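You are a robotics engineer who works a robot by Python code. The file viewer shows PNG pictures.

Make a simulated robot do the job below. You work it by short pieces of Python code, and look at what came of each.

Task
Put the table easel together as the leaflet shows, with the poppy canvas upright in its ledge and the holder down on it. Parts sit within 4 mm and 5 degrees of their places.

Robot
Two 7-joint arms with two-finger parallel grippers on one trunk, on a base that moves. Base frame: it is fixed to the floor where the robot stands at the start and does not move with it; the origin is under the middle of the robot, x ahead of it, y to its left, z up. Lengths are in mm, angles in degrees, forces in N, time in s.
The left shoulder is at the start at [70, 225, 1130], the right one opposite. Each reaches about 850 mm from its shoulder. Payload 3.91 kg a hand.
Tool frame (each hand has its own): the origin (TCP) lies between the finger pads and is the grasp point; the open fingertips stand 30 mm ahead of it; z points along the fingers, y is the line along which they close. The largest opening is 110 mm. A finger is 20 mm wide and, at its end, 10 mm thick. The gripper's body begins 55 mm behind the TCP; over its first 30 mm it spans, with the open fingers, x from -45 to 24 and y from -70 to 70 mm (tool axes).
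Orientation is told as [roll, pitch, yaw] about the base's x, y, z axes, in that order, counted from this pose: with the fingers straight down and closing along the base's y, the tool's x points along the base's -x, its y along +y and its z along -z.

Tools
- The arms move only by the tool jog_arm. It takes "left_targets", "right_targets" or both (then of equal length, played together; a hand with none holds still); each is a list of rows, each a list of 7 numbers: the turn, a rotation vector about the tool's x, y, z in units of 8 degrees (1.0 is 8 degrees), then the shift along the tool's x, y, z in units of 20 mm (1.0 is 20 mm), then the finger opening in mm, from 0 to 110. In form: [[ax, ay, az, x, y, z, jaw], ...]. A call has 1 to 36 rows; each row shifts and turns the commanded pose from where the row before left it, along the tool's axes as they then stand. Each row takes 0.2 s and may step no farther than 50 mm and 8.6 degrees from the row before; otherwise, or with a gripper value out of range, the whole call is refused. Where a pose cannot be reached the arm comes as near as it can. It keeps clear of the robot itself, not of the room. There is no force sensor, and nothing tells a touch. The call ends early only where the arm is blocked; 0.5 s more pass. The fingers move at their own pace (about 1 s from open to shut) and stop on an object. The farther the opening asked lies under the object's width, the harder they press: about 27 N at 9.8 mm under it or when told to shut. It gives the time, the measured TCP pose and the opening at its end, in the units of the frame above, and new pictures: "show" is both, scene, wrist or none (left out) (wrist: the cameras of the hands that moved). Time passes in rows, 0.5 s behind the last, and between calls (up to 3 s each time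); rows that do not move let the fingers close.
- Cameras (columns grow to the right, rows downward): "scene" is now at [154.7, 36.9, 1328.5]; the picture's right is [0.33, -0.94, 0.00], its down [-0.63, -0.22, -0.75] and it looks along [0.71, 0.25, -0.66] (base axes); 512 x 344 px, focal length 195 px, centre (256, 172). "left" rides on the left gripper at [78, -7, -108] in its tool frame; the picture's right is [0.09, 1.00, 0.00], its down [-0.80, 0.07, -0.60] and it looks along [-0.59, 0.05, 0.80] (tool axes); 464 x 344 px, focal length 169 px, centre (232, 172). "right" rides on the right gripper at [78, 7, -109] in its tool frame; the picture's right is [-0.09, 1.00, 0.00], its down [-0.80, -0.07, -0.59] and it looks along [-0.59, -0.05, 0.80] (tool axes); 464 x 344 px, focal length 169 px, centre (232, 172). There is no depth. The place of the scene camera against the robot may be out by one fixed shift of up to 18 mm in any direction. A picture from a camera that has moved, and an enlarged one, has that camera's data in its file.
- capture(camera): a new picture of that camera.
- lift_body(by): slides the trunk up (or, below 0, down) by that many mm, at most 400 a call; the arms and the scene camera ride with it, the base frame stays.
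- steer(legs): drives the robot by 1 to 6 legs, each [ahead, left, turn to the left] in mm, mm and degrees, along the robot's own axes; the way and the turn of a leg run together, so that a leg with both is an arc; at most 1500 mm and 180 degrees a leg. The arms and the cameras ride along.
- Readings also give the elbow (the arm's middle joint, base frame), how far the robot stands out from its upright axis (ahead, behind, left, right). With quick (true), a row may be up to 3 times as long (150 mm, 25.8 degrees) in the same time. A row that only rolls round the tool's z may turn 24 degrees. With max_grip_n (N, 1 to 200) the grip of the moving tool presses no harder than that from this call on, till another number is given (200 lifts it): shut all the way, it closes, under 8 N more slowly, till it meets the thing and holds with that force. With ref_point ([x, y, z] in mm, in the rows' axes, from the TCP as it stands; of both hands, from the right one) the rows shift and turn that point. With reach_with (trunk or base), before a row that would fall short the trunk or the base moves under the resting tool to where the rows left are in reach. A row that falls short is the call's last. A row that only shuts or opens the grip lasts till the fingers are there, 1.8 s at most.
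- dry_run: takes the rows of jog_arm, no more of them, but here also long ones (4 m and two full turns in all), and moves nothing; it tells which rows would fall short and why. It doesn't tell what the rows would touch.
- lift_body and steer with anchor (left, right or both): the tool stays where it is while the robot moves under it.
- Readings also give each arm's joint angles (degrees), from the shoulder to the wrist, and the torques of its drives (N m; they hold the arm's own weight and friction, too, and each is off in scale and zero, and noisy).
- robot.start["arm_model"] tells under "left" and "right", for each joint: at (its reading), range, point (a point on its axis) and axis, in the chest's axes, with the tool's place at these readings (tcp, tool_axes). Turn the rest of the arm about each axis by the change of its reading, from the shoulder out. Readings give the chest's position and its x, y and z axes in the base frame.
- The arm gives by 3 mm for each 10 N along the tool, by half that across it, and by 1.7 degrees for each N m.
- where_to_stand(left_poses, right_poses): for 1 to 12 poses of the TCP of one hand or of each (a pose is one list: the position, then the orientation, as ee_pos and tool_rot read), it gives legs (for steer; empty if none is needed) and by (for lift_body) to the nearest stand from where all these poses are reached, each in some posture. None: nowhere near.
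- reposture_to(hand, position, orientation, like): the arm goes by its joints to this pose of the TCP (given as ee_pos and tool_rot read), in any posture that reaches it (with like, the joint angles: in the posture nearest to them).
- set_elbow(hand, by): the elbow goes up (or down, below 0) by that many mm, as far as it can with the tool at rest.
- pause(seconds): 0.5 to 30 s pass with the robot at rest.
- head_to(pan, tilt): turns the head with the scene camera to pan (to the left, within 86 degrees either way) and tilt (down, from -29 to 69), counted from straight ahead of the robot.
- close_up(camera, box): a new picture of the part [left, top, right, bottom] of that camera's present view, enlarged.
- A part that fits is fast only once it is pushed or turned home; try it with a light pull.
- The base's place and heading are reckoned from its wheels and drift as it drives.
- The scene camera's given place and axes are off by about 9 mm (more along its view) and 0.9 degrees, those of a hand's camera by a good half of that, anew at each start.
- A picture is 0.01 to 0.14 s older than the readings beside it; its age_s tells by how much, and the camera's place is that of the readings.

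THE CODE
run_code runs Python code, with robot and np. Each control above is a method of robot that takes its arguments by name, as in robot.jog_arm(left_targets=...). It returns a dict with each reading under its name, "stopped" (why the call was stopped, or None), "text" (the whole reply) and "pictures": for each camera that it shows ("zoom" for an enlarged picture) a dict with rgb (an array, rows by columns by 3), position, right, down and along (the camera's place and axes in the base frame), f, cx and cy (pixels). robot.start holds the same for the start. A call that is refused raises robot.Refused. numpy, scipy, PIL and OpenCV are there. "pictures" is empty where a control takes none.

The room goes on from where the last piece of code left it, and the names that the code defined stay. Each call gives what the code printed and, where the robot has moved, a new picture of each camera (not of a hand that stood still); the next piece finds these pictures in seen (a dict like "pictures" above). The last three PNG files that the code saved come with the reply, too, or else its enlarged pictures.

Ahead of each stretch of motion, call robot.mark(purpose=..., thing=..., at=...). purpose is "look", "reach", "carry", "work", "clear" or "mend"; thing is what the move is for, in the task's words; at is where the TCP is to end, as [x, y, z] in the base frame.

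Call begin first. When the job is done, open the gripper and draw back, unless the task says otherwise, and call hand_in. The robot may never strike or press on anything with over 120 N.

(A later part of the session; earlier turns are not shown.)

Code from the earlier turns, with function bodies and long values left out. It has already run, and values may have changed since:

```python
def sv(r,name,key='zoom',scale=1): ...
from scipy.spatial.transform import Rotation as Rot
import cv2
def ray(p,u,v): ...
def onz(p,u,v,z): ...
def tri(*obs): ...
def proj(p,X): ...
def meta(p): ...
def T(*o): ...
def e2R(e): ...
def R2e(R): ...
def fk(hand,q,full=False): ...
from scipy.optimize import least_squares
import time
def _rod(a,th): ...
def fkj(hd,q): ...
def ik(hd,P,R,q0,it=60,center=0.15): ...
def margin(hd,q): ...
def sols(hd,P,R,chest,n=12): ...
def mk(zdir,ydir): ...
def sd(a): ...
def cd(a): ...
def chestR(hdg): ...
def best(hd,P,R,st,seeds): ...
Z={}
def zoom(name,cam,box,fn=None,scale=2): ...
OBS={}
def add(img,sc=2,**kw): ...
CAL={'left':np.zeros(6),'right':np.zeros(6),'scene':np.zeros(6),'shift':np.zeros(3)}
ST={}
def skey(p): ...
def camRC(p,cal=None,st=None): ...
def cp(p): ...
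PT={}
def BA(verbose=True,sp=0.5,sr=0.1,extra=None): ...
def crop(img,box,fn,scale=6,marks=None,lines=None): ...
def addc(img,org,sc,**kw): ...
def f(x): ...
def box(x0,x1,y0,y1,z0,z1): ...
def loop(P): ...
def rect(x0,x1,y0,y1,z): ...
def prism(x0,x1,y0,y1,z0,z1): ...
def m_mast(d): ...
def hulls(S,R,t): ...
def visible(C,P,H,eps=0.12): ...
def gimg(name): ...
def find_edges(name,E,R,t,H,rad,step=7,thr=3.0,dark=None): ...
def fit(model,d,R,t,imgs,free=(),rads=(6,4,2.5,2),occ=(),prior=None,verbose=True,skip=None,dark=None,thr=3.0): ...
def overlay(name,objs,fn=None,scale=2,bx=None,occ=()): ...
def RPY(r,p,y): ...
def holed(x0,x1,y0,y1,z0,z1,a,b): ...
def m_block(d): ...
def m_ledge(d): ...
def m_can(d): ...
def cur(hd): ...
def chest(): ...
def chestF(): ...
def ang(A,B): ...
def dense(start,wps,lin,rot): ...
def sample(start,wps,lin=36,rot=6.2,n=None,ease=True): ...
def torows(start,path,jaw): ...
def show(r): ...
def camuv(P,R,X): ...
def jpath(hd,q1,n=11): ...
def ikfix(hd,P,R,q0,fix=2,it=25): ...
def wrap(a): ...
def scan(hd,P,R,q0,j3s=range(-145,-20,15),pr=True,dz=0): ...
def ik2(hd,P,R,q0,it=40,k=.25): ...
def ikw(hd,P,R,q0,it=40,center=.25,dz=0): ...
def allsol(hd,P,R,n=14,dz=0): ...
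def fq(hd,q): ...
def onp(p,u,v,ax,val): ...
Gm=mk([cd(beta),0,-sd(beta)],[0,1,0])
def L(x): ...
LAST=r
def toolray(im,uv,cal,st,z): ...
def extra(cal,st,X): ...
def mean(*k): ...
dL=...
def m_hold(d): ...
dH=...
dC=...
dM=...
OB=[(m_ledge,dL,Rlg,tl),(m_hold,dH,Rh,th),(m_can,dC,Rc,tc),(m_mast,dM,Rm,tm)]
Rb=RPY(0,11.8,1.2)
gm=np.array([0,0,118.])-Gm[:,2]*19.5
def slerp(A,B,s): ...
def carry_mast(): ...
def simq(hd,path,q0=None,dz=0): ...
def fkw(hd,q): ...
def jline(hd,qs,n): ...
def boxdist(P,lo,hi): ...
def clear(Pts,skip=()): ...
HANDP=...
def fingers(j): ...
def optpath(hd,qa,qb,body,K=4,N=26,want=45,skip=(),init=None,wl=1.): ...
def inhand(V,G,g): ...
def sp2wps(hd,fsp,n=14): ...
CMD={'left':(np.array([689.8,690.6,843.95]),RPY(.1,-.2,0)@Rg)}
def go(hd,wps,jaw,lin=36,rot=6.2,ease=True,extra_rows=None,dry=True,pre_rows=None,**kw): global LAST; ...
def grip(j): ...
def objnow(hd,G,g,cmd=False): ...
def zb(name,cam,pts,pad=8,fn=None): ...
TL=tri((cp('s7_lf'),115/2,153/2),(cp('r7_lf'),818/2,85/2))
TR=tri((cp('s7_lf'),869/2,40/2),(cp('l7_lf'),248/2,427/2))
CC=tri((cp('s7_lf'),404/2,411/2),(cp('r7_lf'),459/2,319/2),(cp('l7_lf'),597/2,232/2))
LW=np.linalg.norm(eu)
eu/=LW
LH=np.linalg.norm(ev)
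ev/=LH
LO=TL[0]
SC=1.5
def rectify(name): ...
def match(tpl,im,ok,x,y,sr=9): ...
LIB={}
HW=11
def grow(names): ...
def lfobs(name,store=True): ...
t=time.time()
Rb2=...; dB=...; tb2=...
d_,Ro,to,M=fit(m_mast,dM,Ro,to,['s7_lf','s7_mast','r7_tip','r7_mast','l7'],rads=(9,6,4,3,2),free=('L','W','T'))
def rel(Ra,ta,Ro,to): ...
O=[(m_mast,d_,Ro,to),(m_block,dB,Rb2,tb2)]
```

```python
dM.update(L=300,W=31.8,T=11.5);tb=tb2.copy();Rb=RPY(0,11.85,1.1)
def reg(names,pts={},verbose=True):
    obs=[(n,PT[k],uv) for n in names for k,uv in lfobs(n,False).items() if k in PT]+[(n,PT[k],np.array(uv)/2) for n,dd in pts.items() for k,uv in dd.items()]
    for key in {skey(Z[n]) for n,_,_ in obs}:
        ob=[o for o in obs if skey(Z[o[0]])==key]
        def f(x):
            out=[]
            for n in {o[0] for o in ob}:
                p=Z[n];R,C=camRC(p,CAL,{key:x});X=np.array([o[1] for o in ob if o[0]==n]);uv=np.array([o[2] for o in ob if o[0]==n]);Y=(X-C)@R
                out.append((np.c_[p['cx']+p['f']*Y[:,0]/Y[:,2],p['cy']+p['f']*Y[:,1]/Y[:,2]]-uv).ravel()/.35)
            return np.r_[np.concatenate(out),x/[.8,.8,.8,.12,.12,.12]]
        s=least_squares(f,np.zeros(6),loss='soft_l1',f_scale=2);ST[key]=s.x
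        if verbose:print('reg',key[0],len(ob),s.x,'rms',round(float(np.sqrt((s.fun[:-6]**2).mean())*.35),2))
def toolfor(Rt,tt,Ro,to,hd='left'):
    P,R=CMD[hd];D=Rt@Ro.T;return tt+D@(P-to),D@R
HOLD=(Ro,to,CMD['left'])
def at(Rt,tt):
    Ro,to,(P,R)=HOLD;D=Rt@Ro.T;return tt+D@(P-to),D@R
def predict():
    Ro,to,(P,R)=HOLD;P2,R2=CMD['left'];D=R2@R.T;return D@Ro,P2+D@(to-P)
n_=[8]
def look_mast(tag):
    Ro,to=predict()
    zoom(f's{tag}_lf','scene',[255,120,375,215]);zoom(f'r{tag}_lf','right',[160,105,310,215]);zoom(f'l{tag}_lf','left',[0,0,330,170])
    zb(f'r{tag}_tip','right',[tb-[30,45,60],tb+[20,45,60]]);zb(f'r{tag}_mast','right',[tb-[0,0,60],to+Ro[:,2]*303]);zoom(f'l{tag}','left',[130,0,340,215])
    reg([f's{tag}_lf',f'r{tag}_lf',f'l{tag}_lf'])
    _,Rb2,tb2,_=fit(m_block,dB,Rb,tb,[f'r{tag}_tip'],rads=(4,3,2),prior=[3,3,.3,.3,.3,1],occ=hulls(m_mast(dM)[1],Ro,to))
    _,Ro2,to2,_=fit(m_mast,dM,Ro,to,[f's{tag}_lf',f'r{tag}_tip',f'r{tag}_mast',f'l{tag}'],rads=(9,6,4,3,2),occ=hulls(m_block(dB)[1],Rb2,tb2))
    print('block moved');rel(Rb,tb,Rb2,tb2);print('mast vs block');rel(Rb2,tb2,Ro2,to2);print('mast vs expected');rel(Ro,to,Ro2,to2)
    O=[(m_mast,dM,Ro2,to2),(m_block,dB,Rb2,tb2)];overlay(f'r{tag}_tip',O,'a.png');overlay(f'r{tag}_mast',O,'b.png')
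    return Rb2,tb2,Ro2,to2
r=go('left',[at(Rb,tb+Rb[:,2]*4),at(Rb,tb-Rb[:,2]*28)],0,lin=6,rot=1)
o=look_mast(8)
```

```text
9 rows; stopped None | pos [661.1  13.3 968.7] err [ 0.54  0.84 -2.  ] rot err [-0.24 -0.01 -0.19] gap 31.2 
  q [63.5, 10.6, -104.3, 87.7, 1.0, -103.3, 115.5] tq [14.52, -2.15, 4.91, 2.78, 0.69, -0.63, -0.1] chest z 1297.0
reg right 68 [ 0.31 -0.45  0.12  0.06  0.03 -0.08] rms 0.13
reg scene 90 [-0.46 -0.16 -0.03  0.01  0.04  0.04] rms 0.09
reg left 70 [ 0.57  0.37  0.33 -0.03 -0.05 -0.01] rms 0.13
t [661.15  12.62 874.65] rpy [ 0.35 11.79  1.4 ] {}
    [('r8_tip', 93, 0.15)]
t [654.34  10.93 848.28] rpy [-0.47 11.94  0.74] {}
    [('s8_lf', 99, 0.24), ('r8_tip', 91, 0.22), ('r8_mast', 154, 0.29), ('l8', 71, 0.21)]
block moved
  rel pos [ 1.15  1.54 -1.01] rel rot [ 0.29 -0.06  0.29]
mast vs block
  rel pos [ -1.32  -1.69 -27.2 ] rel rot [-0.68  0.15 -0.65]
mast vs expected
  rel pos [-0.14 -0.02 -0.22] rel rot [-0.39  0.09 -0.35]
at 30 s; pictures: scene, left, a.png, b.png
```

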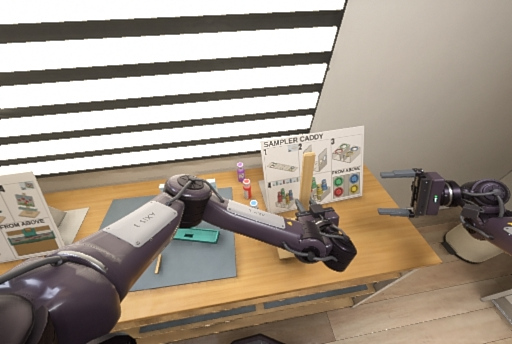

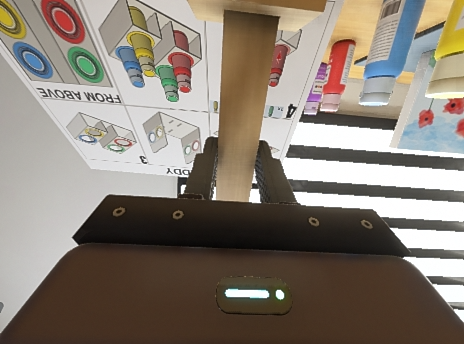

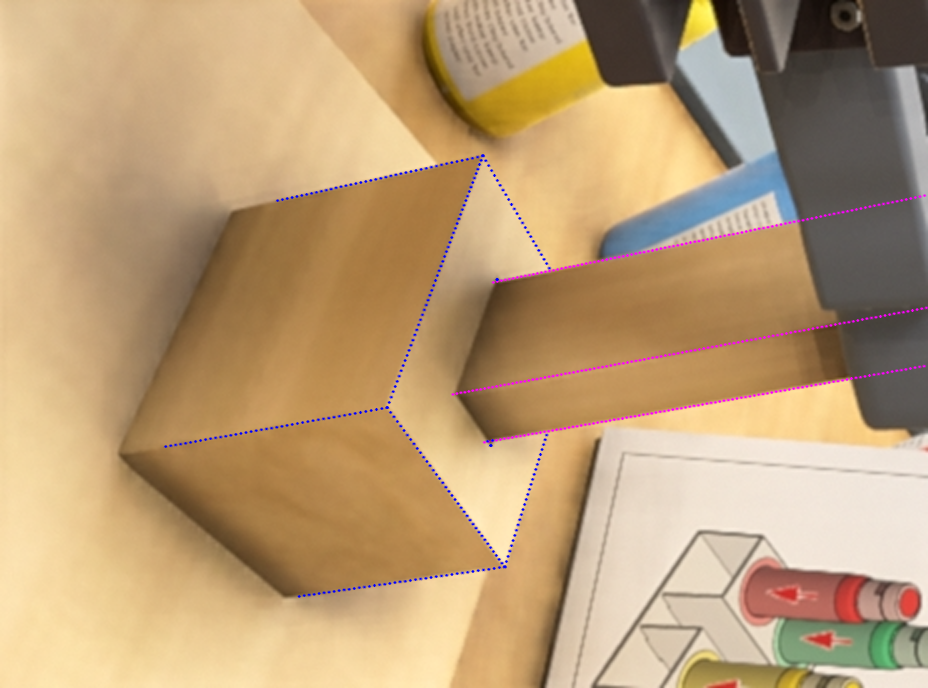

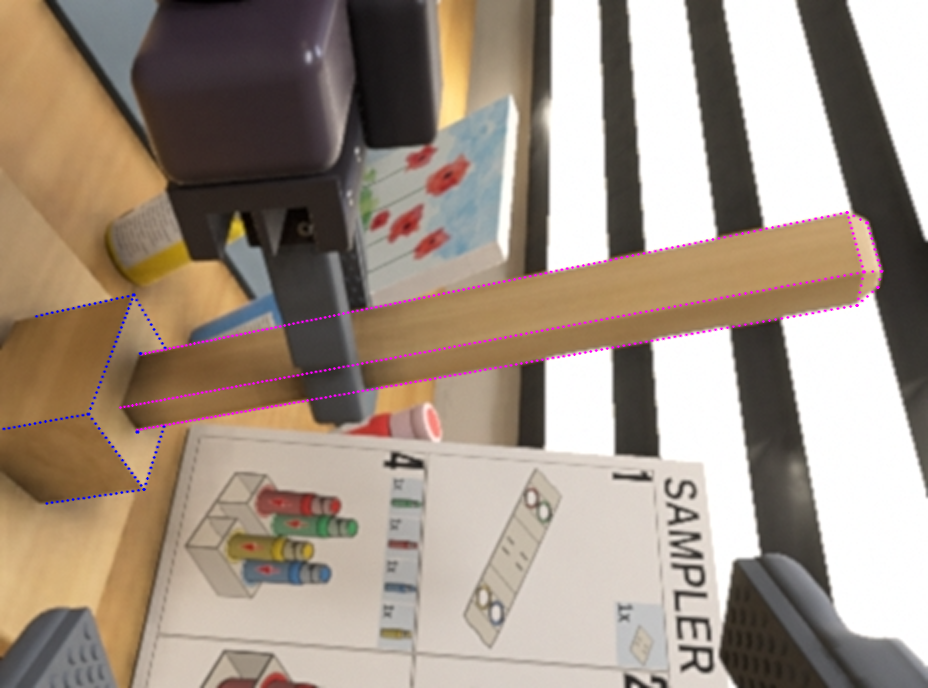

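```python
HOLD=(o[2],o[3],CMD['left'])
robot.mark(purpose='work',thing='mast into the socket',at=L(at(Rb,tb-Rb[:,2]*50)[0]))
r=go('left',[at(Rb,tb-Rb[:,2]*44)],0,lin=5,rot=1)
o=look_mast(9);rel(Rb,tb,o[2],o[3])
```

```text
6 rows; stopped None | pos [658.5  10.9 954.5] err [ 1.23 -0.56 -0.75] rot err [ 0.    0.01 -0.18] gap 31.2 
  q [62.4, 9.0, -105.5, 85.0, 1.3, -102.9, 116.1] tq [14.13, -2.82, 4.88, 2.75, 0.69, -0.45, -0.05] chest z 1297.0
reg scene 93 [-0.41 -0.11 -0.04  0.01  0.03  0.04] rms 0.12
reg left 66 [ 0.01 -0.1  -0.18 -0.11 -0.11 -0.02] rms 0.13
reg right 68 [ 0.28 -0.57  0.1   0.06  0.02 -0.08] rms 0.4
t [660.95  12.22 874.99] rpy [ 0.23 11.8   1.29] {}
    [('r9_tip', 93, 0.17)]
t [650.95  10.98 833.23] rpy [ 0.15 12.03  1.23] {}
    [('s9_lf', 94, 0.25), ('r9_tip', 74, 0.41), ('r9_mast', 149, 0.33), ('l9', 65, 0.24)]
block moved
  rel pos [ 0.87  1.14 -0.71] rel rot [ 0.19 -0.05  0.19]
mast vs block
  rel pos [ -1.27  -1.19 -42.93] rel rot [-0.06  0.22 -0.07]
mast vs expected
  rel pos [-0.36  0.09  0.35] rel rot [0.13 0.18 0.12]
  rel pos [ -0.36   0.09 -43.65] rel rot [0.13 0.18 0.12]
at 32 s; pictures: scene, left, a.png, b.png
```

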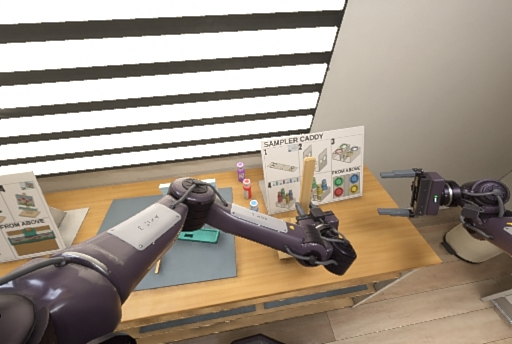

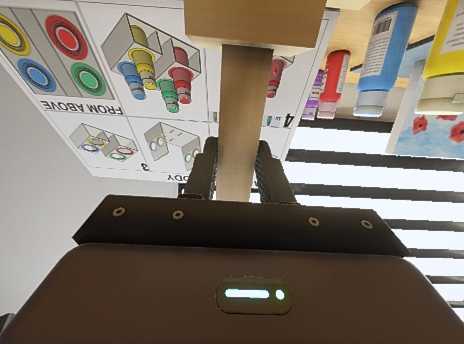

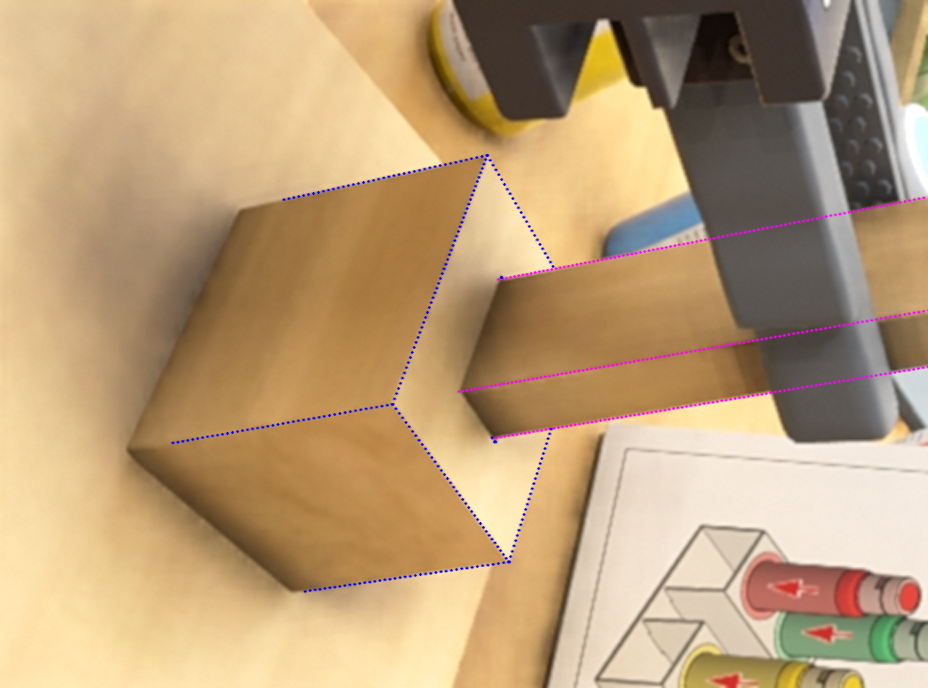

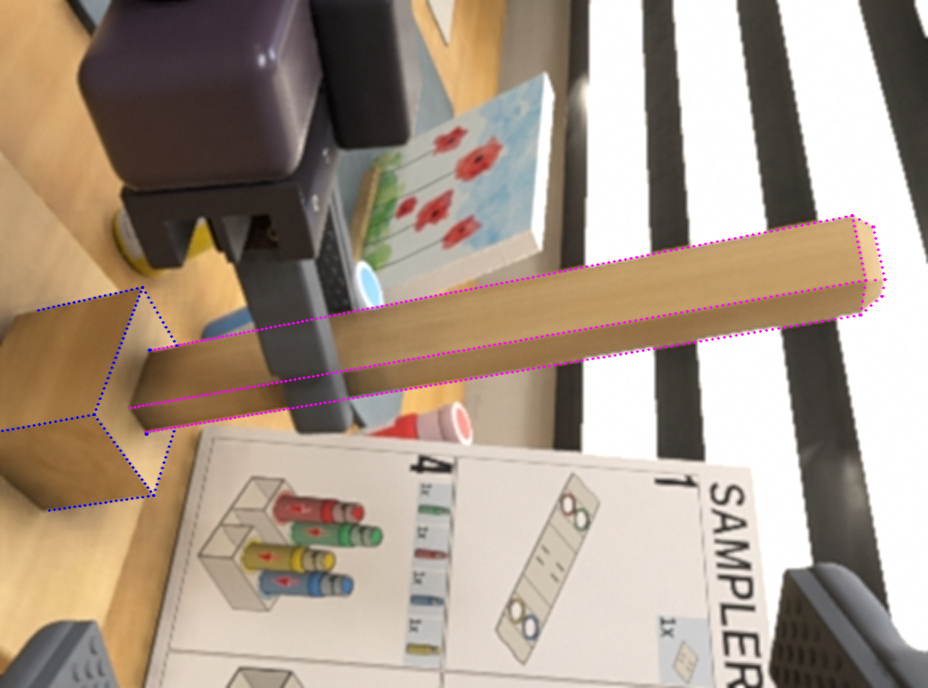

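```python
r=go('left',[at(Rb,tb-Rb[:,2]*53)],0,lin=3,rot=1)
o=look_mast(10);rel(Rb,tb,o[2],o[3])
```

```text
5 rows; stopped None | pos [656.7  11.8 948.2] err [1.28 0.38 1.76] rot err [-0.16 -0.2  -0.15] gap 31.2 
  q [62.3, 8.5, -106.5, 84.3, 1.7, -102.6, 117.0] tq [9.98, -3.17, 3.32, 3.56, 0.6, 0.04, -0.05] chest z 1297.2
reg left 64 [ 0.41  0.54  0.92 -0.07 -0.02  0.02] rms 0.1
reg right 68 [ 0.45 -0.35  0.08  0.04 -0.01 -0.06] rms 0.37
reg scene 94 [-0.25 -0.1   0.13  0.01  0.03  0.05] rms 0.13
t [661.02  12.5  874.81] rpy [ 0.33 11.79  1.37] {}
    [('r10_tip', 88, 0.17)]
t [649.55  10.98 826.98] rpy [-0.   11.9   1.33] {}
    [('s10_lf', 92, 0.25), ('r10_tip', 79, 0.31), ('r10_mast', 151, 0.31), ('l10', 60, 0.24)]
block moved
  rel pos [ 0.98  1.43 -0.88] rel rot [ 0.27 -0.06  0.26]
mast vs block
  rel pos [ -1.49  -1.53 -49.17] rel rot [-0.32  0.11 -0.03]
mast vs expected
  rel pos [-0.45  0.13  2.95] rel rot [-0.05  0.05  0.23]
  rel pos [ -0.45   0.13 -50.05] rel rot [-0.05  0.05  0.23]
at 33 s; pictures: scene, left, a.png, b.png
```

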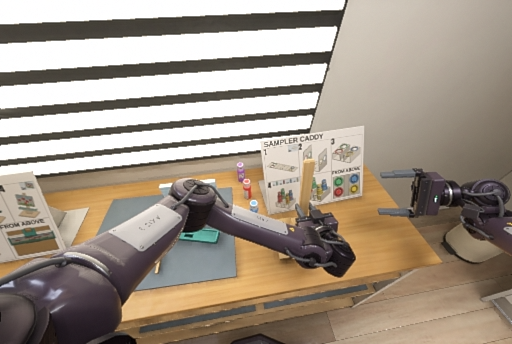

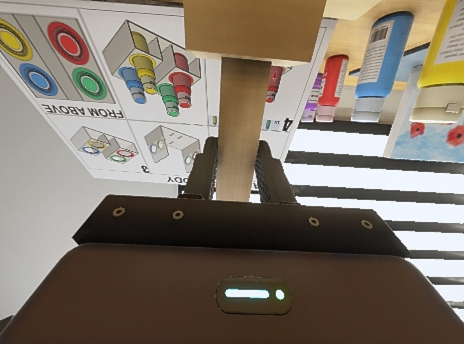

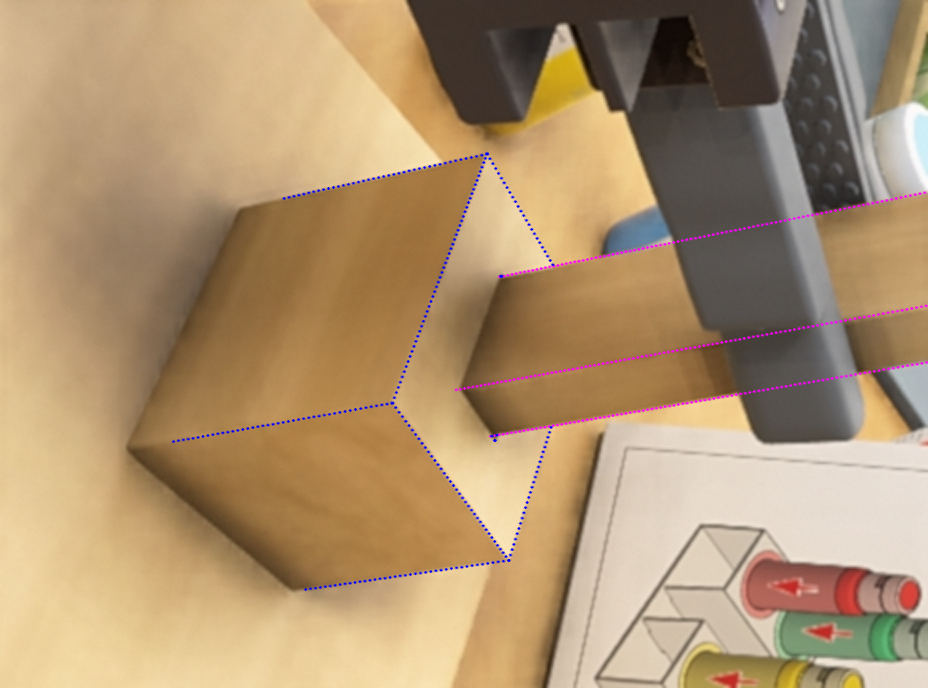

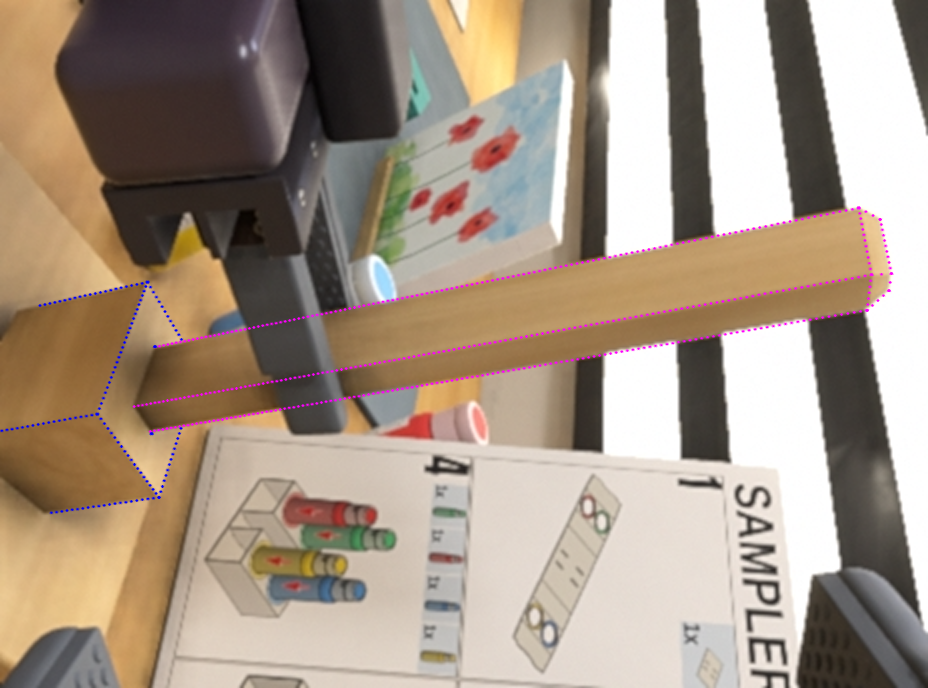

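```python
def force(q,tq,tq0,hd='left'):
    P,R,J,_=fkj(hd,np.array(q));c,C=chestF();Jv=J[:3]*0.2
    F=np.linalg.lstsq(Jv.T,-(np.array(tq)-np.array(tq0)),rcond=None)[0];return C@F
tq0=[14.13, -2.82, 4.88, 2.75, 0.69, -0.45, -0.05]
r=go('left',[at(Rb,tb-Rb[:,2]*58)],0,lin=2,rot=1)
print('force on the hand',force(LAST['left_joint angles'],LAST['left_joint torques'],tq0))
o=look_mast(11);rel(Rb,tb,o[2],o[3])
```

```text
5 rows; stopped None | pos [656.8  11.4 947.8] err [ 2.41 -0.    6.26] rot err [ 0.09 -0.69  0.21] gap 31.2 
  q [62.2, 7.9, -106.7, 83.1, 1.7, -102.7, 116.9] tq [4.67, -3.22, 1.0, 3.23, 0.47, 1.49, 0.21] chest z 1296.8
force on the hand [ 3.31  2.18 17.8 ]
reg right 68 [ 1.09  0.1   0.16 -0.02  0.07  0.  ] rms 0.43
reg scene 94 [-0.23 -0.12  0.08  0.01  0.02  0.05] rms 0.15
reg left 63 [-0.12 -0.62 -0.44  0.11 -0.11  0.05] rms 0.09
t [661.28  12.86 874.45] rpy [ 0.41 11.75  1.5 ] {}
    [('r11_tip', 91, 0.17)]
t [648.51  10.88 822.16] rpy [ 0.08 11.99  1.35] {}
    [('s11_lf', 79, 0.31), ('r11_tip', 79, 0.35), ('r11_mast', 138, 0.29), ('l11', 62, 0.26)]
block moved
  rel pos [ 1.32  1.77 -1.17] rel rot [ 0.32 -0.1   0.39]
mast vs block
  rel pos [ -1.89  -2.02 -53.8 ] rel rot [-0.29  0.24 -0.15]
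mast vs expected
  rel pos [-0.47  0.05  3.02] rel rot [0.03 0.14 0.24]
  rel pos [ -0.47   0.05 -54.98] rel rot [0.03 0.14 0.24]
at 34 s; pictures: scene, a.png, b.png
```

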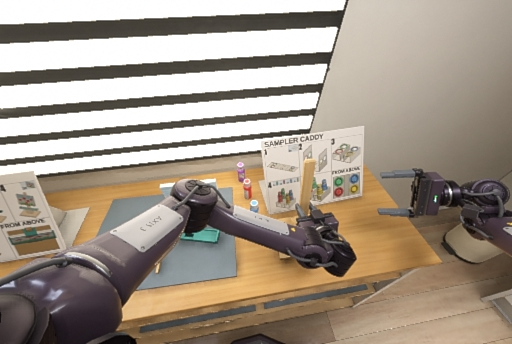

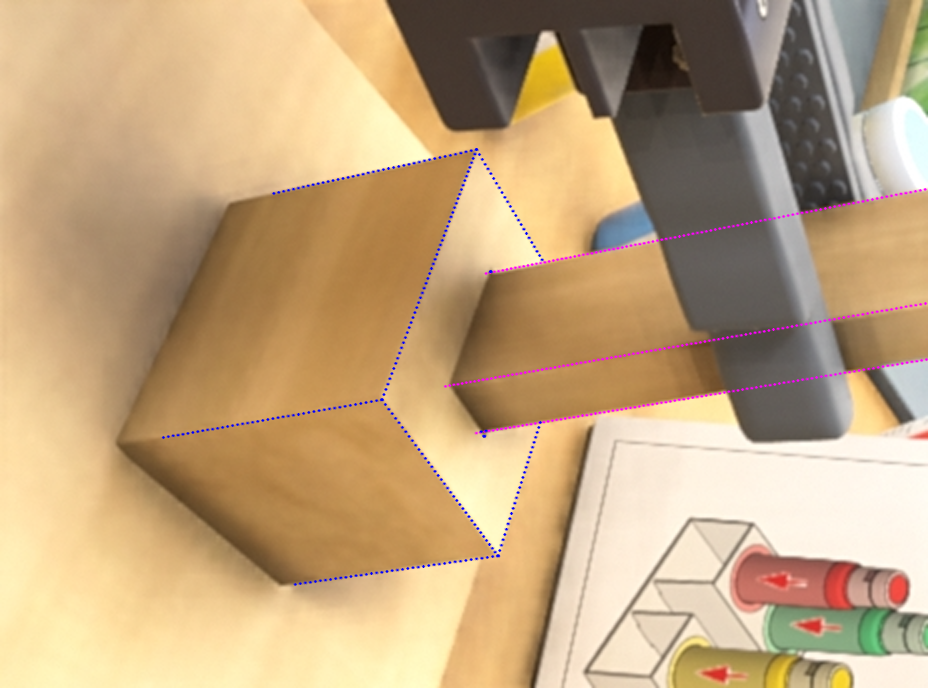

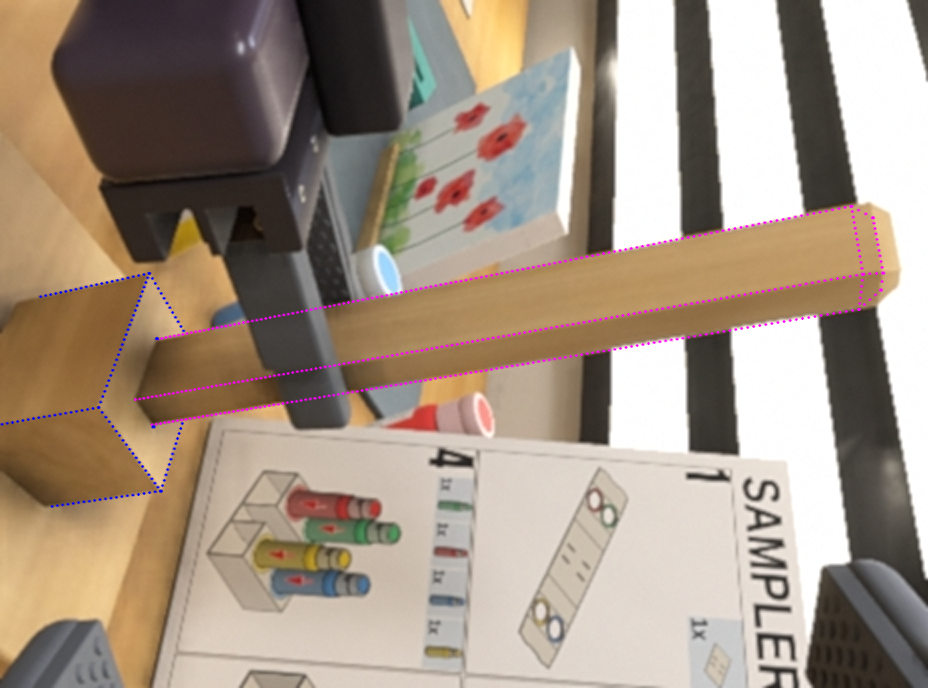

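```python
r=go('left',[at(Rb,tb-Rb[:,2]*46.5)],0,lin=4,rot=1)
print('force on the hand',force(LAST['left_joint angles'],LAST['left_joint torques'],tq0))
o=look_mast(12);rel(Rb,tb,o[2],o[3])
```

```text
5 rows; stopped None | pos [658.7  12.  951.2] err [ 1.95  0.55 -1.6 ] rot err [ 0.08 -0.29 -0.09] gap 31.2 
  q [62.5, 8.7, -106.2, 84.6, 1.6, -102.9, 116.4] tq [15.53, -4.13, 4.96, 3.79, 1.04, -0.41, 0.04] chest z 1296.6
force on the hand [ 1.75  0.61 -3.15]
reg right 68 [ 0.13 -0.05 -0.62  0.06  0.08  0.01] rms 0.17
reg scene 93 [-0.26 -0.1   0.14  0.01  0.04  0.05] rms 0.08
reg left 65 [ 0.59 -1.01 -1.18  0.01 -0.07  0.13] rms 0.13
t [661.19  12.65 874.6 ] rpy [ 0.34 11.79  1.37] {}
    [('r12_tip', 91, 0.18)]
t [650.28  11.11 830.68] rpy [ 0.1  12.36  0.96] {}
    [('s12_lf', 94, 0.25), ('r12_tip', 78, 0.45), ('r12_mast', 145, 0.34), ('l12', 63, 0.24)]
block moved
  rel pos [ 1.19  1.57 -1.04] rel rot [ 0.28 -0.06  0.27]
mast vs block
  rel pos [ -1.74  -1.55 -45.23] rel rot [-0.15  0.57 -0.4 ]
mast vs expected
  rel pos [-0.49  0.23  0.22] rel rot [ 0.13  0.51 -0.14]
  rel pos [ -0.49   0.23 -46.28] rel rot [ 0.13  0.51 -0.14]
at 35 s; pictures: scene, left, a.png, b.png
```

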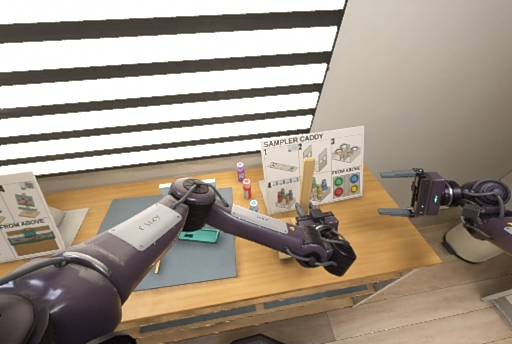

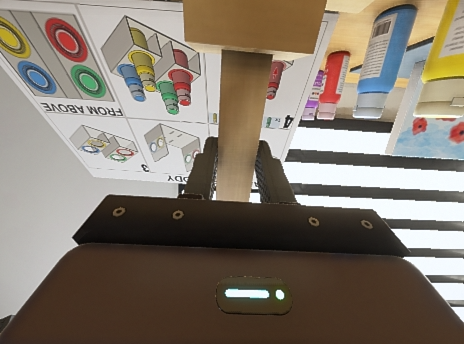

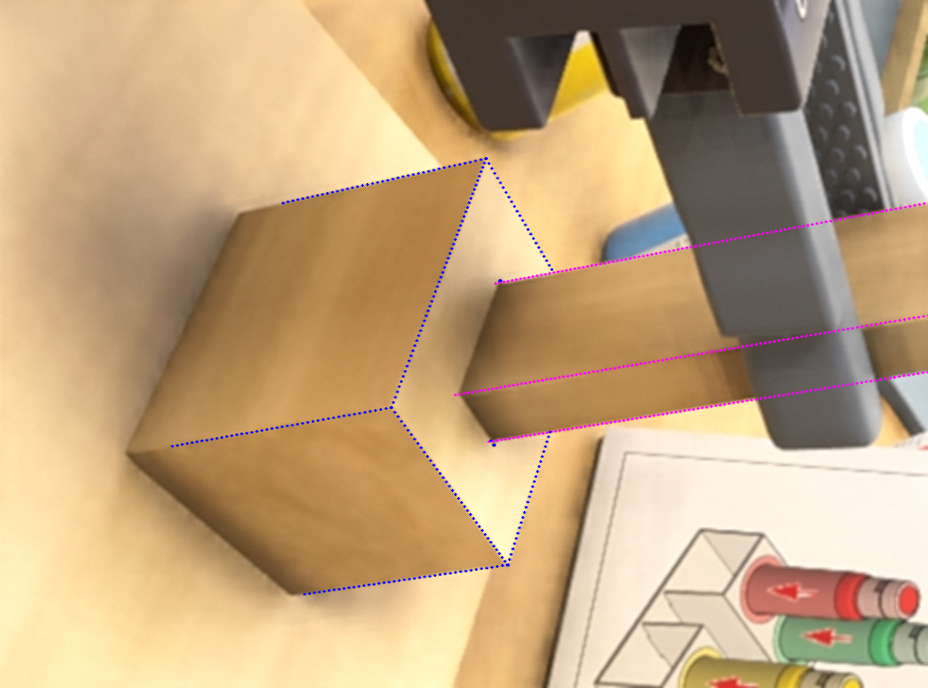

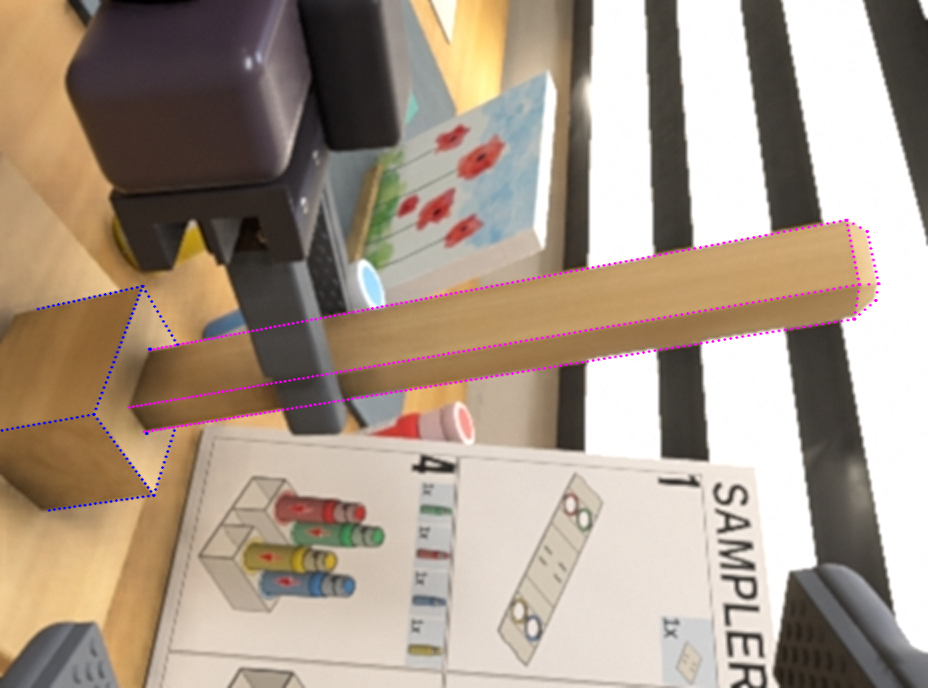

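```python
r=go('left',[at(Rb,tb-Rb[:,2]*65-Rb[:,0]*1.0)],0,lin=3,rot=1)
print('force on the hand',force(LAST['left_joint angles'],LAST['left_joint torques'],tq0))
def predict_meas():
    Ro,to,(P,R)=HOLD;P2,R2=cur('left');D=R2@R.T;return D@Ro,P2+D@(to-P)
_p=predict
predict=lambda:(Rb,tb-Rb[:,2]*50)
o=look_mast(13);rel(Rb,tb,o[2],o[3]);predict=_p
```

```text
9 rows; stopped None | pos [656.1  11.4 944.3] err [4.12 0.04 9.4 ] rot err [-0.05 -1.29  0.34] gap 31.4 
  q [62.3, 7.2, -107.8, 82.3, 2.1, -102.8, 117.6] tq [0.73, -4.09, 0.23, 4.19, 0.33, 1.95, 0.2] chest z 1297.1
force on the hand [ 6.74  2.18 23.05]
reg left 64 [ 0.53  0.08 -0.25 -0.04 -0.01  0.01] rms 0.09
reg scene 94 [-0.41 -0.17  0.04  0.01  0.04  0.04] rms 0.14
reg right 68 [ 0.3   0.76 -0.9   0.11  0.01  0.06] rms 0.75
t [661.24  12.84 874.51] rpy [ 0.33 11.77  1.41] {}
    [('r13_tip', 89, 0.16)]
t [649.52  10.99 826.98] rpy [-0.01 12.06  1.32] {}
    [('s13_lf', 92, 0.28), ('r13_tip', 76, 0.3), ('r13_mast', 148, 0.39), ('l13', 56, 0.31)]
block moved
  rel pos [ 1.27  1.76 -1.13] rel rot [ 0.26 -0.08  0.31]
mast vs block
  rel pos [ -1.83  -1.84 -48.92] rel rot [-0.31  0.3  -0.09]
mast vs expected
  rel pos [-0.48  0.14 -0.05] rel rot [-0.05  0.21  0.21]
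  rel pos [ -0.48   0.14 -50.05] rel rot [-0.05  0.21  0.21]
at 37 s; pictures: scene, left, a.png, b.png
```

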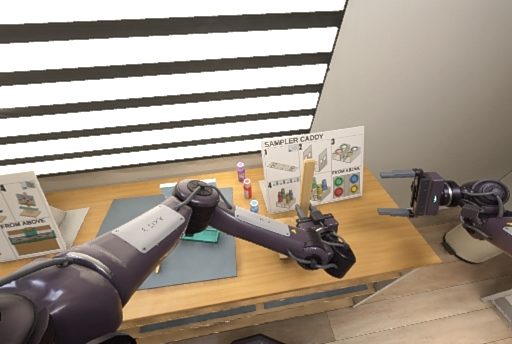

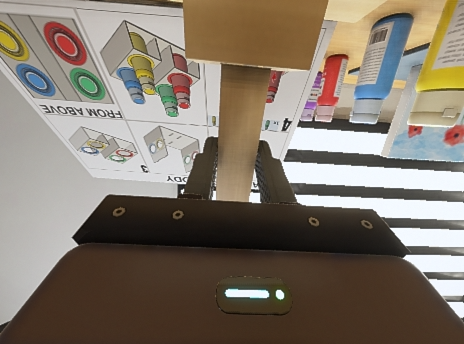

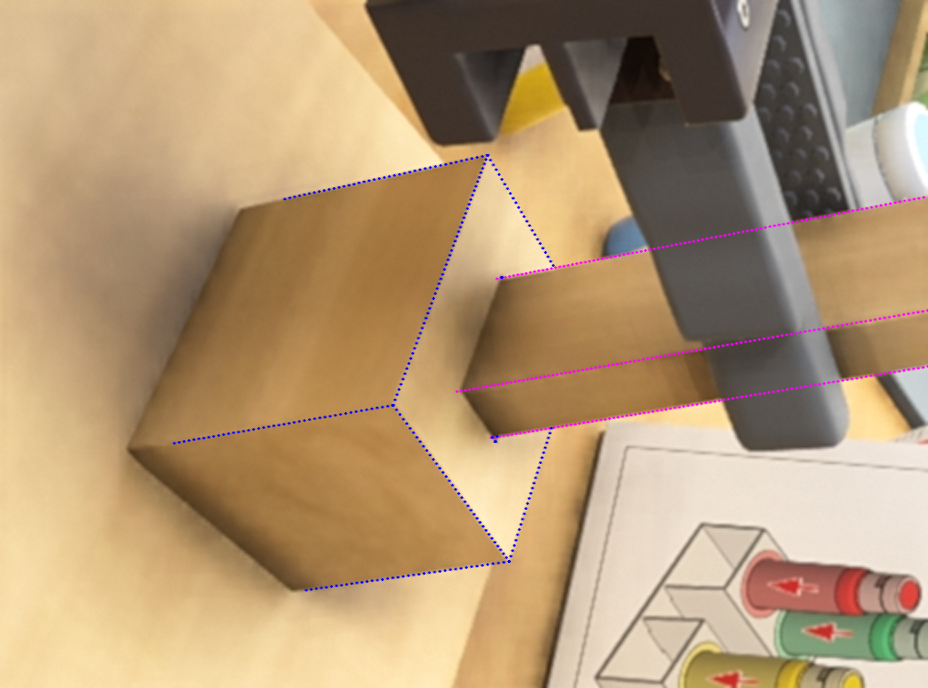

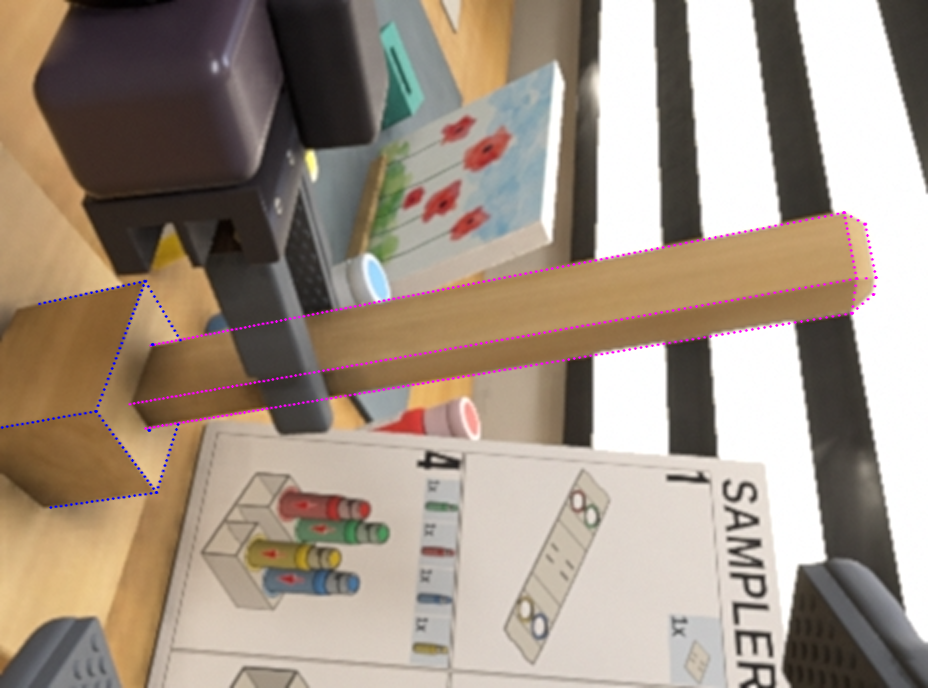

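```python
Rms,tms=o[2].copy(),o[3].copy()
dL,Rlg,tl,M=fit(m_ledge,dL,RPY(0,0,166),mean('lsFL','lsFR','lsNL','lsNR'),['s1_parts','l1_parts','r1_parts','s2_parts','s3_parts','l2_led','r2_parts'],free=('f','b','w','hx','hy','h','lh','lt','et'),rads=(3,2,2))
Rlg=RPY(0,0,Rot.from_matrix(Rlg).as_euler('xyz',degrees=True)[2])
dH,Rh,th,M=fit(m_hold,dH,RPY(0,0,-101.7),mean('osFL','osFR','osNL','osNR'),['s1_parts','l1_parts','r1_parts','s2_parts','s1_mastF','s3_parts','r2_parts'],free=('f','b','w','hx','hy','h','lh','lt'),rads=(3,2,2))
dC,Rc,tc,M=fit(m_can,dC,RPY(0,0,-.5),mean('cTBL','cTBR')-[0,0,148],['s1_parts','l1_parts','r1_parts','s2_parts','s3_parts','r2_parts'],free=('T','W','H'),rads=(4,3,2))
_clear0=clear
def mastd(Pts):return boxdist((Pts-tb)@Rb,[-6,-16,0],[6,16,250])
def clear(Pts,skip=()):
    d=_clear0(Pts,skip)
    return d if 'mast' in skip else np.minimum(d,mastd(Pts))
for gam,off in((20,52),(25,46),(30,40)):
    Gl=mk([0,-sd(gam),-cd(gam)],[1,0,0])
    tipc=np.array([(dL['b']-dL['f'])/2,off-7*np.tan(np.radians(gam)),-dL['h']+2.2+9*sd(gam)]);gl=tipc-Gl[:,2]*30
    Pgl,Rgl=tl+Rlg@gl,Rlg@Gl
    hp=np.array([[-45,0,-55],[-45,0,-100],[-50,0,-135]])@Gl.T+gl
    print(gam,gl,'body to mast',hp[:,1]-16)
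    for nm,P,R,q0 in[('pick',Pgl,Rgl,[84,43,-124,93,-72,-11,-116]),('pre',Pgl+[0,0,70],Rgl,[84,43,-124,93,-72,-11,-116]),('top',tb+Rb@(gl+[0,0,280]),Rb@Gl,[113,32,-107,88,-66,32,90]),('bot',tb+Rb@(gl+[0,0,16]),Rb@Gl,[78,32,-101,86,-55,5,80])]:
        q,ep,er=ikw('left',P,R,q0);print('   ',nm,np.round(P),fq('left',q),round(ep,1),'cam',np.round(P+R@[78,-7,-108]))
```

```text
t [689.2  419.92 823.03] rpy [  0.06   0.73 165.77] {'f': 29.43, 'b': 13.96, 'w': 214.12, 'hx': 12.82, 'hy': 33.09, 'h': 15.83, 'lh': 7.39, 'lt': 4.69, 'et': 5.44}
    [('s1_parts', 254, 0.23), ('l1_parts', 235, 0.2), ('r1_parts', 265, 0.07), ('s2_parts', 181, 0.1), ('s3_parts', 242, 0.17), ('l2_led', 335, 0.2), ('r2_parts', 104, 0.47)]
t [790.19 543.1  836.37] rpy [   0.16    0.24 -101.73] {'f': 29.23, 'b': 14.03, 'w': 55.7, 'hx': 12.78, 'hy': 32.57, 'h': 21.42, 'lh': 8.17, 'lt': 5.06}
    [('s1_parts', 71, 0.1), ('l1_parts', 72, 0.15), ('r1_parts', 81, 0.1), ('s2_parts', 44, 0.16), ('s1_mastF', 104, 0.15), ('s3_parts', 68, 0.1), ('r2_parts', 53, 0.25)]
t [834.08 404.08 809.89] rpy [-0.01  0.14 -0.67] {'T': 17.35, 'W': 199.86, 'H': 146.26}
    [('s1_parts', 158, 0.25), ('l1_parts', 125, 0.23), ('r1_parts', 156, 0.24), ('s2_parts', 118, 0.23), ('s3_parts', 156, 0.2), ('r2_parts', 103, 0.57)]
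20 [-7.74 59.71 17.64] body to mast [20.24 35.63 42.9 ]
    pick [682. 360. 841.] [84, 44, -123, 93, -71, -16, -116](13) 0.0 cam [662. 252. 915.]
    pre [682. 360. 911.] [99, 46, -130, 103, -75, -9, -112](9) 0.0 cam [662. 252. 985.]
    top [ 713.   72. 1169.] [121, 27, -119, 81, -58, 43, 92](26) 0.0 cam [ 719.  182. 1243.]
    bot [658.  71. 910.] [82, 30, -106, 82, -52, 11, 83](32) 0.0 cam [665. 181. 985.]
25 [-7.74 55.41 17.36] body to mast [21.87 40.89 51.15]
    pick [683. 364. 840.] [85, 39, -127, 91, -73, -15, -113](11) 0.0 cam [661. 250. 905.]
    pre [683. 364. 910.] [99, 41, -133, 102, -76, -8, -108](8) 0.0 cam [661. 250. 975.]
    top [ 713.   67. 1168.] [118, 31, -114, 84, -56, 39, 93](28) 0.0 cam [ 717.  184. 1233.]
    bot [658.  66. 910.] [79, 33, -102, 84, -49, 9, 81](35) 0.0 cam [663. 183. 975.]
30 [-7.74 50.96 16.85] body to mast [23.49 45.99 59.16]
    pick [684. 369. 840.] [85, 34, -130, 89, -76, -14, -109](8) 0.0 cam [661. 249. 894.]
    pre [684. 369. 910.] [99, 36, -136, 100, -78, -7, -105](6) 0.0 cam [661. 249. 964.]
    top [ 713.   63. 1168.] [115, 35, -110, 86, -54, 35, 94](30) 0.0 cam [ 715.  185. 1223.]
    bot [658.  62. 910.] [75, 36, -99, 85, -45, 8, 78](39) 0.0 cam [660. 184. 964.]
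at 37 s; pictures: none, as the robot has not moved
```

```python
gam,off=22,46
Gl=mk([0,-sd(gam),-cd(gam)],[1,0,0])
tipc=np.array([(dL['b']-dL['f'])/2,off-7*np.tan(np.radians(gam)),-dL['h']+2.2+9*sd(gam)]);gl=tipc-Gl[:,2]*30
Pgl,Rgl=tl+Rlg@gl,Rlg@Gl;print(gl,(np.array([[-45,0,-55],[-45,0,-100]])@Gl.T+gl)[:,1]-16)
Pn,Rn=cur('left');Rrel=Rb@Gm
Pback=Pn-Rrel[:,2]*50+[0,0,8]
qa,_,_=ikw('left',Pback,Rrel,LAST['left_joint angles'],center=0.02)
Ppl=Pgl+[0,0,62]-Rgl[:,2]*15
qb,_,_=ikw('left',Ppl,Rgl,[99,46,-130,103,-75,-9,-112]);print(fq('left',qa),fq('left',qb))
body=np.vstack([HANDP,fingers(70)])
for P,R in jline('left',[qa,qb],12):print(np.round(P),np.round(R2e(R)),round(clear(P+body@R.T).min()),round(mastd(P+body@R.T).min()))
t=time.time();fsp,cost=optpath('left',qa,qb,body,want=40,wl=.6);print(cost,time.time()-t)
W=sp2wps('left',fsp,16)
for s,(P,R) in zip(np.linspace(0,1,17),W):print(np.round(P),np.round(R2e(R)),fq('left',fsp(s)),round(clear(P+body@R.T).min()))
pth=sample(CMD['left'],[(Pn,Rrel)]+W+[(Pgl,Rgl)],lin=45,rot=8,ease=False);print(len(pth))
if len(pth)>36: pth=[(Pn,Rrel)]+W+[(Pgl,Rgl)]
print(robot.dry_run(left_targets=torows(CMD['left'],pth,70))['text'])
```

```text
[-7.74 54.41 17.55] [17.29 34.15]
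[62, 6, -107, 90, 1, -109, 117](6) [100, 43, -131, 103, -76, -8, -110](8)
[609.  10. 969.] [ -0. -70.   1.] 37 37
[634.   4. 964.] [ 52. -58. -63.] 2 2
[655.   6. 954.] [ 65. -34. -88.] 6 6
[673.  15. 940.] [  65.   -9. -104.] 2 2
[689.  35. 925.] [  59.   15. -120.] -1 -1
[703.  64. 910.] [  44.   35. -142.] 7 7
[713. 102. 897.] [  16.   43. -176.] -8 21
[720. 148. 889.] [-10.  37. 151.] -37 55
[720. 200. 886.] [-23.  20. 128.] -31 83
[715. 255. 889.] [-24.   2. 111.] -8 107
[702. 309. 899.] [-16. -14.  95.] 25 148
[682. 360. 916.] [  0. -22.  76.] 53 183
350.7554635052328 20.06743359565735
[609.  10. 969.] [ -0. -70.   1.] [62, 6, -107, 90, 1, -109, 117](6) 37
[655.   6. 979.] [ 18. -68. -29.] [68, 14, -109, 94, 4, -95, 105](20) 8
[690.  10. 996.] [ 36. -64. -58.] [74, 22, -113, 99, 6, -82, 92](33) 25
[ 711.   26. 1011.] [ 50. -55. -83.] [80, 29, -116, 104, 6, -71, 78](31) 14
[ 721.   57. 1018.] [  58.  -41. -100.] [86, 37, -120, 110, 5, -63, 62](27) 12
[ 721.   95. 1016.] [  60.  -24. -112.] [91, 45, -124, 115, 1, -56, 46](23) 45
[ 716.  131. 1010.] [  57.   -8. -123.] [95, 52, -127, 120, -4, -49, 29](20) 56
[ 711.  160. 1004.] [  52.    3. -136.] [98, 59, -129, 122, -11, -39, 14](18) 47
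[708. 184. 999.] [  44.   11. -150.] [101, 64, -128, 122, -19, -28, -1](19) 42
[706. 208. 993.] [  36.   15. -167.] [103, 67, -127, 120, -28, -17, -15](20) 39
[701. 232. 987.] [ 27.  17. 176.] [105, 68, -126, 117, -37, -8, -29](21) 44
[697. 255. 978.] [ 17.  16. 158.] [106, 67, -125, 114, -46, -2, -44](22) 55
[693. 278. 968.] [  8.  12. 140.] [107, 63, -126, 112, -54, 0, -58](21) 42
[690. 300. 956.] [  1.   5. 124.] [106, 59, -126, 109, -61, 1, -73](21) 41
[686. 322. 942.] [ -3.  -3. 108.] [105, 54, -128, 107, -67, -1, -86](17) 65
[683. 342. 928.] [ -3. -13.  93.] [103, 49, -130, 105, -71, -4, -98](13) 62
[682. 360. 916.] [  0. -22.  76.] [100, 43, -131, 103, -76, -8, -110](8) 53
46
every row is in reach
at 37 s; pictures: scene
```

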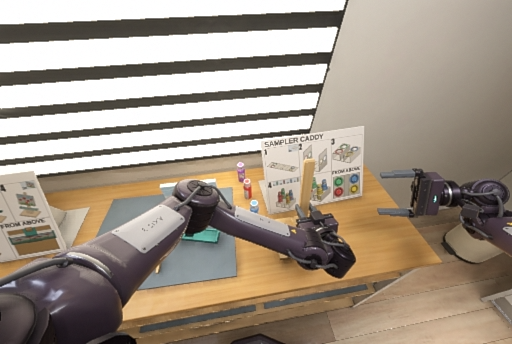

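```python
def solidf(j):return np.array([[x,y,z] for x in(-11,11) for y in np.linspace(-j/2-12,j/2+12,6) for z in(30,5,-25)],float)
HANDP=np.array([[x,y,z] for x,z in((-45,-55),(24,-55),(-45,-100),(30,-100)) for y in(-70,-35,0,35,70)]+[[x,y,z] for x in(65,105) for y in(-32,20) for z in(-95,-130)]+[[x,y,-170] for x in(-45,45) for y in(-45,45)],float)
body=np.vstack([HANDP,solidf(66)])
Pback=Pn-Rrel[:,2]*45+[0,0,10];qa,_,_=ikw('left',Pback,Rrel,LAST['left_joint angles'],center=0.02)
via=[([605,75,1000],RPY(0,0,-30)@e2R([0,-55,0]),[68,25,-105,105,0,-80,100]),([630,160,1010],RPY(0,0,-80)@e2R([0,-30,0]),[90,45,-120,115,-20,-45,40]),([660,240,990],RPY(0,0,-170)@e2R([0,10,0]),[100,55,-125,115,-45,-15,-20]),([678,310,955],e2R([-3,-8,115]),[105,54,-128,107,-67,-1,-80])]
init=np.array([ikw('left',np.array(P,float),R,q0,center=.05)[0] for P,R,q0 in via]);print(np.round(init))
t=time.time();fsp,cost=optpath('left',qa,qb,body,want=38,wl=.4,init=init,N=32);print(cost,time.time()-t)
W=sp2wps('left',fsp,16)
for s,(P,R) in zip(np.linspace(0,1,17),W):print(np.round(P),np.round(R2e(R)),fq('left',fsp(s)),round(clear(P+body@R.T).min()))
print(len(sample(W[0],W[1:],lin=45,rot=8,ease=False)))
print(robot.dry_run(left_targets=torows(CMD['left'],[(Pn,Rrel)]+W+[(Pgl,Rgl)],70))['text'])
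```

```text
[[  60.   40.  -96.  123.   -4.  -80.   96.]
 [  87.   60.  -99.  121.  -50.   -9.   92.]
 [ 108.   44. -122.  115.  -70.   -5.   14.]
 [ 105.   48. -126.  105.  -72.    3.  -75.]]
139.93611725430415 24.047528743743896
[614.  11. 970.] [ -0. -70.   1.] [62, 7, -106, 89, 1, -108, 117](7) 27
[600.  22. 969.] [ 28. -65. -38.] [65, 12, -111, 98, 1, -104, 105](11) 39
[586.  38. 967.] [ 43. -56. -64.] [69, 17, -114, 107, 0, -98, 93](17) 51
[578.  56. 963.] [ 48. -44. -82.] [72, 23, -118, 114, -1, -91, 80](24) 59
[577.  74. 957.] [ 49. -33. -97.] [76, 30, -120, 120, -4, -80, 68](24) 60
[579.  93. 952.] [  47.  -23. -111.] [80, 38, -122, 124, -8, -67, 55](20) 63
[581. 114. 947.] [  43.  -15. -125.] [84, 45, -124, 126, -13, -53, 41](18) 71
[583. 137. 942.] [  39.   -8. -139.] [88, 51, -125, 127, -19, -40, 27](17) 58
[585. 163. 937.] [  34.   -2. -155.] [91, 56, -125, 126, -26, -28, 13](18) 50
[589. 189. 932.] [  28.    2. -170.] [94, 58, -125, 124, -33, -18, -2](20) 48
[594. 216. 927.] [ 21.   4. 173.] [96, 59, -125, 122, -41, -10, -17](22) 42
[602. 242. 923.] [ 15.   3. 157.] [98, 58, -125, 119, -48, -5, -32](22) 37
[613. 267. 920.] [  8.   1. 140.] [99, 55, -126, 115, -55, -1, -48](21) 41
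[628. 291. 919.] [  3.  -2. 124.] [100, 52, -127, 112, -62, 0, -63](20) 53
[644. 315. 916.] [ -0.  -8. 109.] [101, 49, -128, 109, -67, -1, -79](17) 53
[662. 338. 915.] [ -2. -14.  93.] [101, 46, -130, 106, -72, -4, -94](12) 51
[682. 360. 916.] [  0. -22.  76.] [100, 43, -131, 103, -76, -8, -110](8) 53
36
every row is in reach
at 37 s; pictures: scene
```

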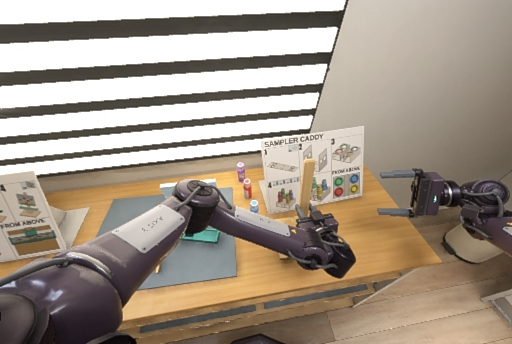

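```python
robot.mark(purpose='clear',thing='mast',at=L(W[0][0]))
Prel=CMD['left'][0]+Rb[:,2]*8.5+Rb[:,0]*1.0
p1=sample(CMD['left'],[(Prel,CMD['left'][1])],lin=5,ease=False)
pre=torows(CMD['left'],p1,0)+grip(66);CMD['left']=p1[-1]
r=go('left',[W[0]],66,lin=18,pre_rows=pre)
def snap(tag):
    zoom(f's{tag}_lf','scene',[255,120,375,215]);zoom(f'r{tag}_lf','right',[160,105,310,215]);reg([f's{tag}_lf',f'r{tag}_lf'])
snap(14);zb('r14_mast','right',[tb-[0,0,60],tb+Rb[:,2]*260]);zoom('l14','left',[130,0,340,215]);zoom('l14_lf','left',[0,0,330,170]);reg(['l14_lf'])
_,Rms,tms,_=fit(m_mast,dM,Rms,tms,['s14_lf','r14_mast','l14'],rads=(4,3,2),occ=hulls(m_block(dB)[1],Rb,tb));rel(Rb,tb,Rms,tms)
overlay('r14_mast',[(m_mast,dM,Rms,tms),(m_block,dB,Rb,tb)],'a.png');
```

```text
8 rows; stopped None | pos [614.1  11.6 968.6] err [ 0.32  1.01 -0.98] rot err [0.03 0.15 0.19] gap 66.4 
  q [62.6, 7.2, -106.8, 90.4, 2.0, -109.4, 116.5] tq [14.81, -2.86, 5.17, 3.82, 0.79, -0.27, 0.06] chest z 1297.3
reg scene 94 [-0.38 -0.09 -0.01  0.01  0.03  0.04] rms 0.11
reg right 68 [-0.06 -0.32 -1.1   0.03  0.07  0.03] rms 0.99
reg left 72 [ 0.21 -0.07  0.13  0.01 -0.02  0.04] rms 0.1
t [649.61  11.17 827.06] rpy [-0.09 12.64  0.85] {}
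    [('s14_lf', 94, 0.23), ('r14_mast', 157, 0.37), ('l14', 72, 0.11)]
  rel pos [ -0.4    0.31 -49.96] rel rot [-0.04  0.79 -0.24]
at 40 s; pictures: scene, left, a.png
```

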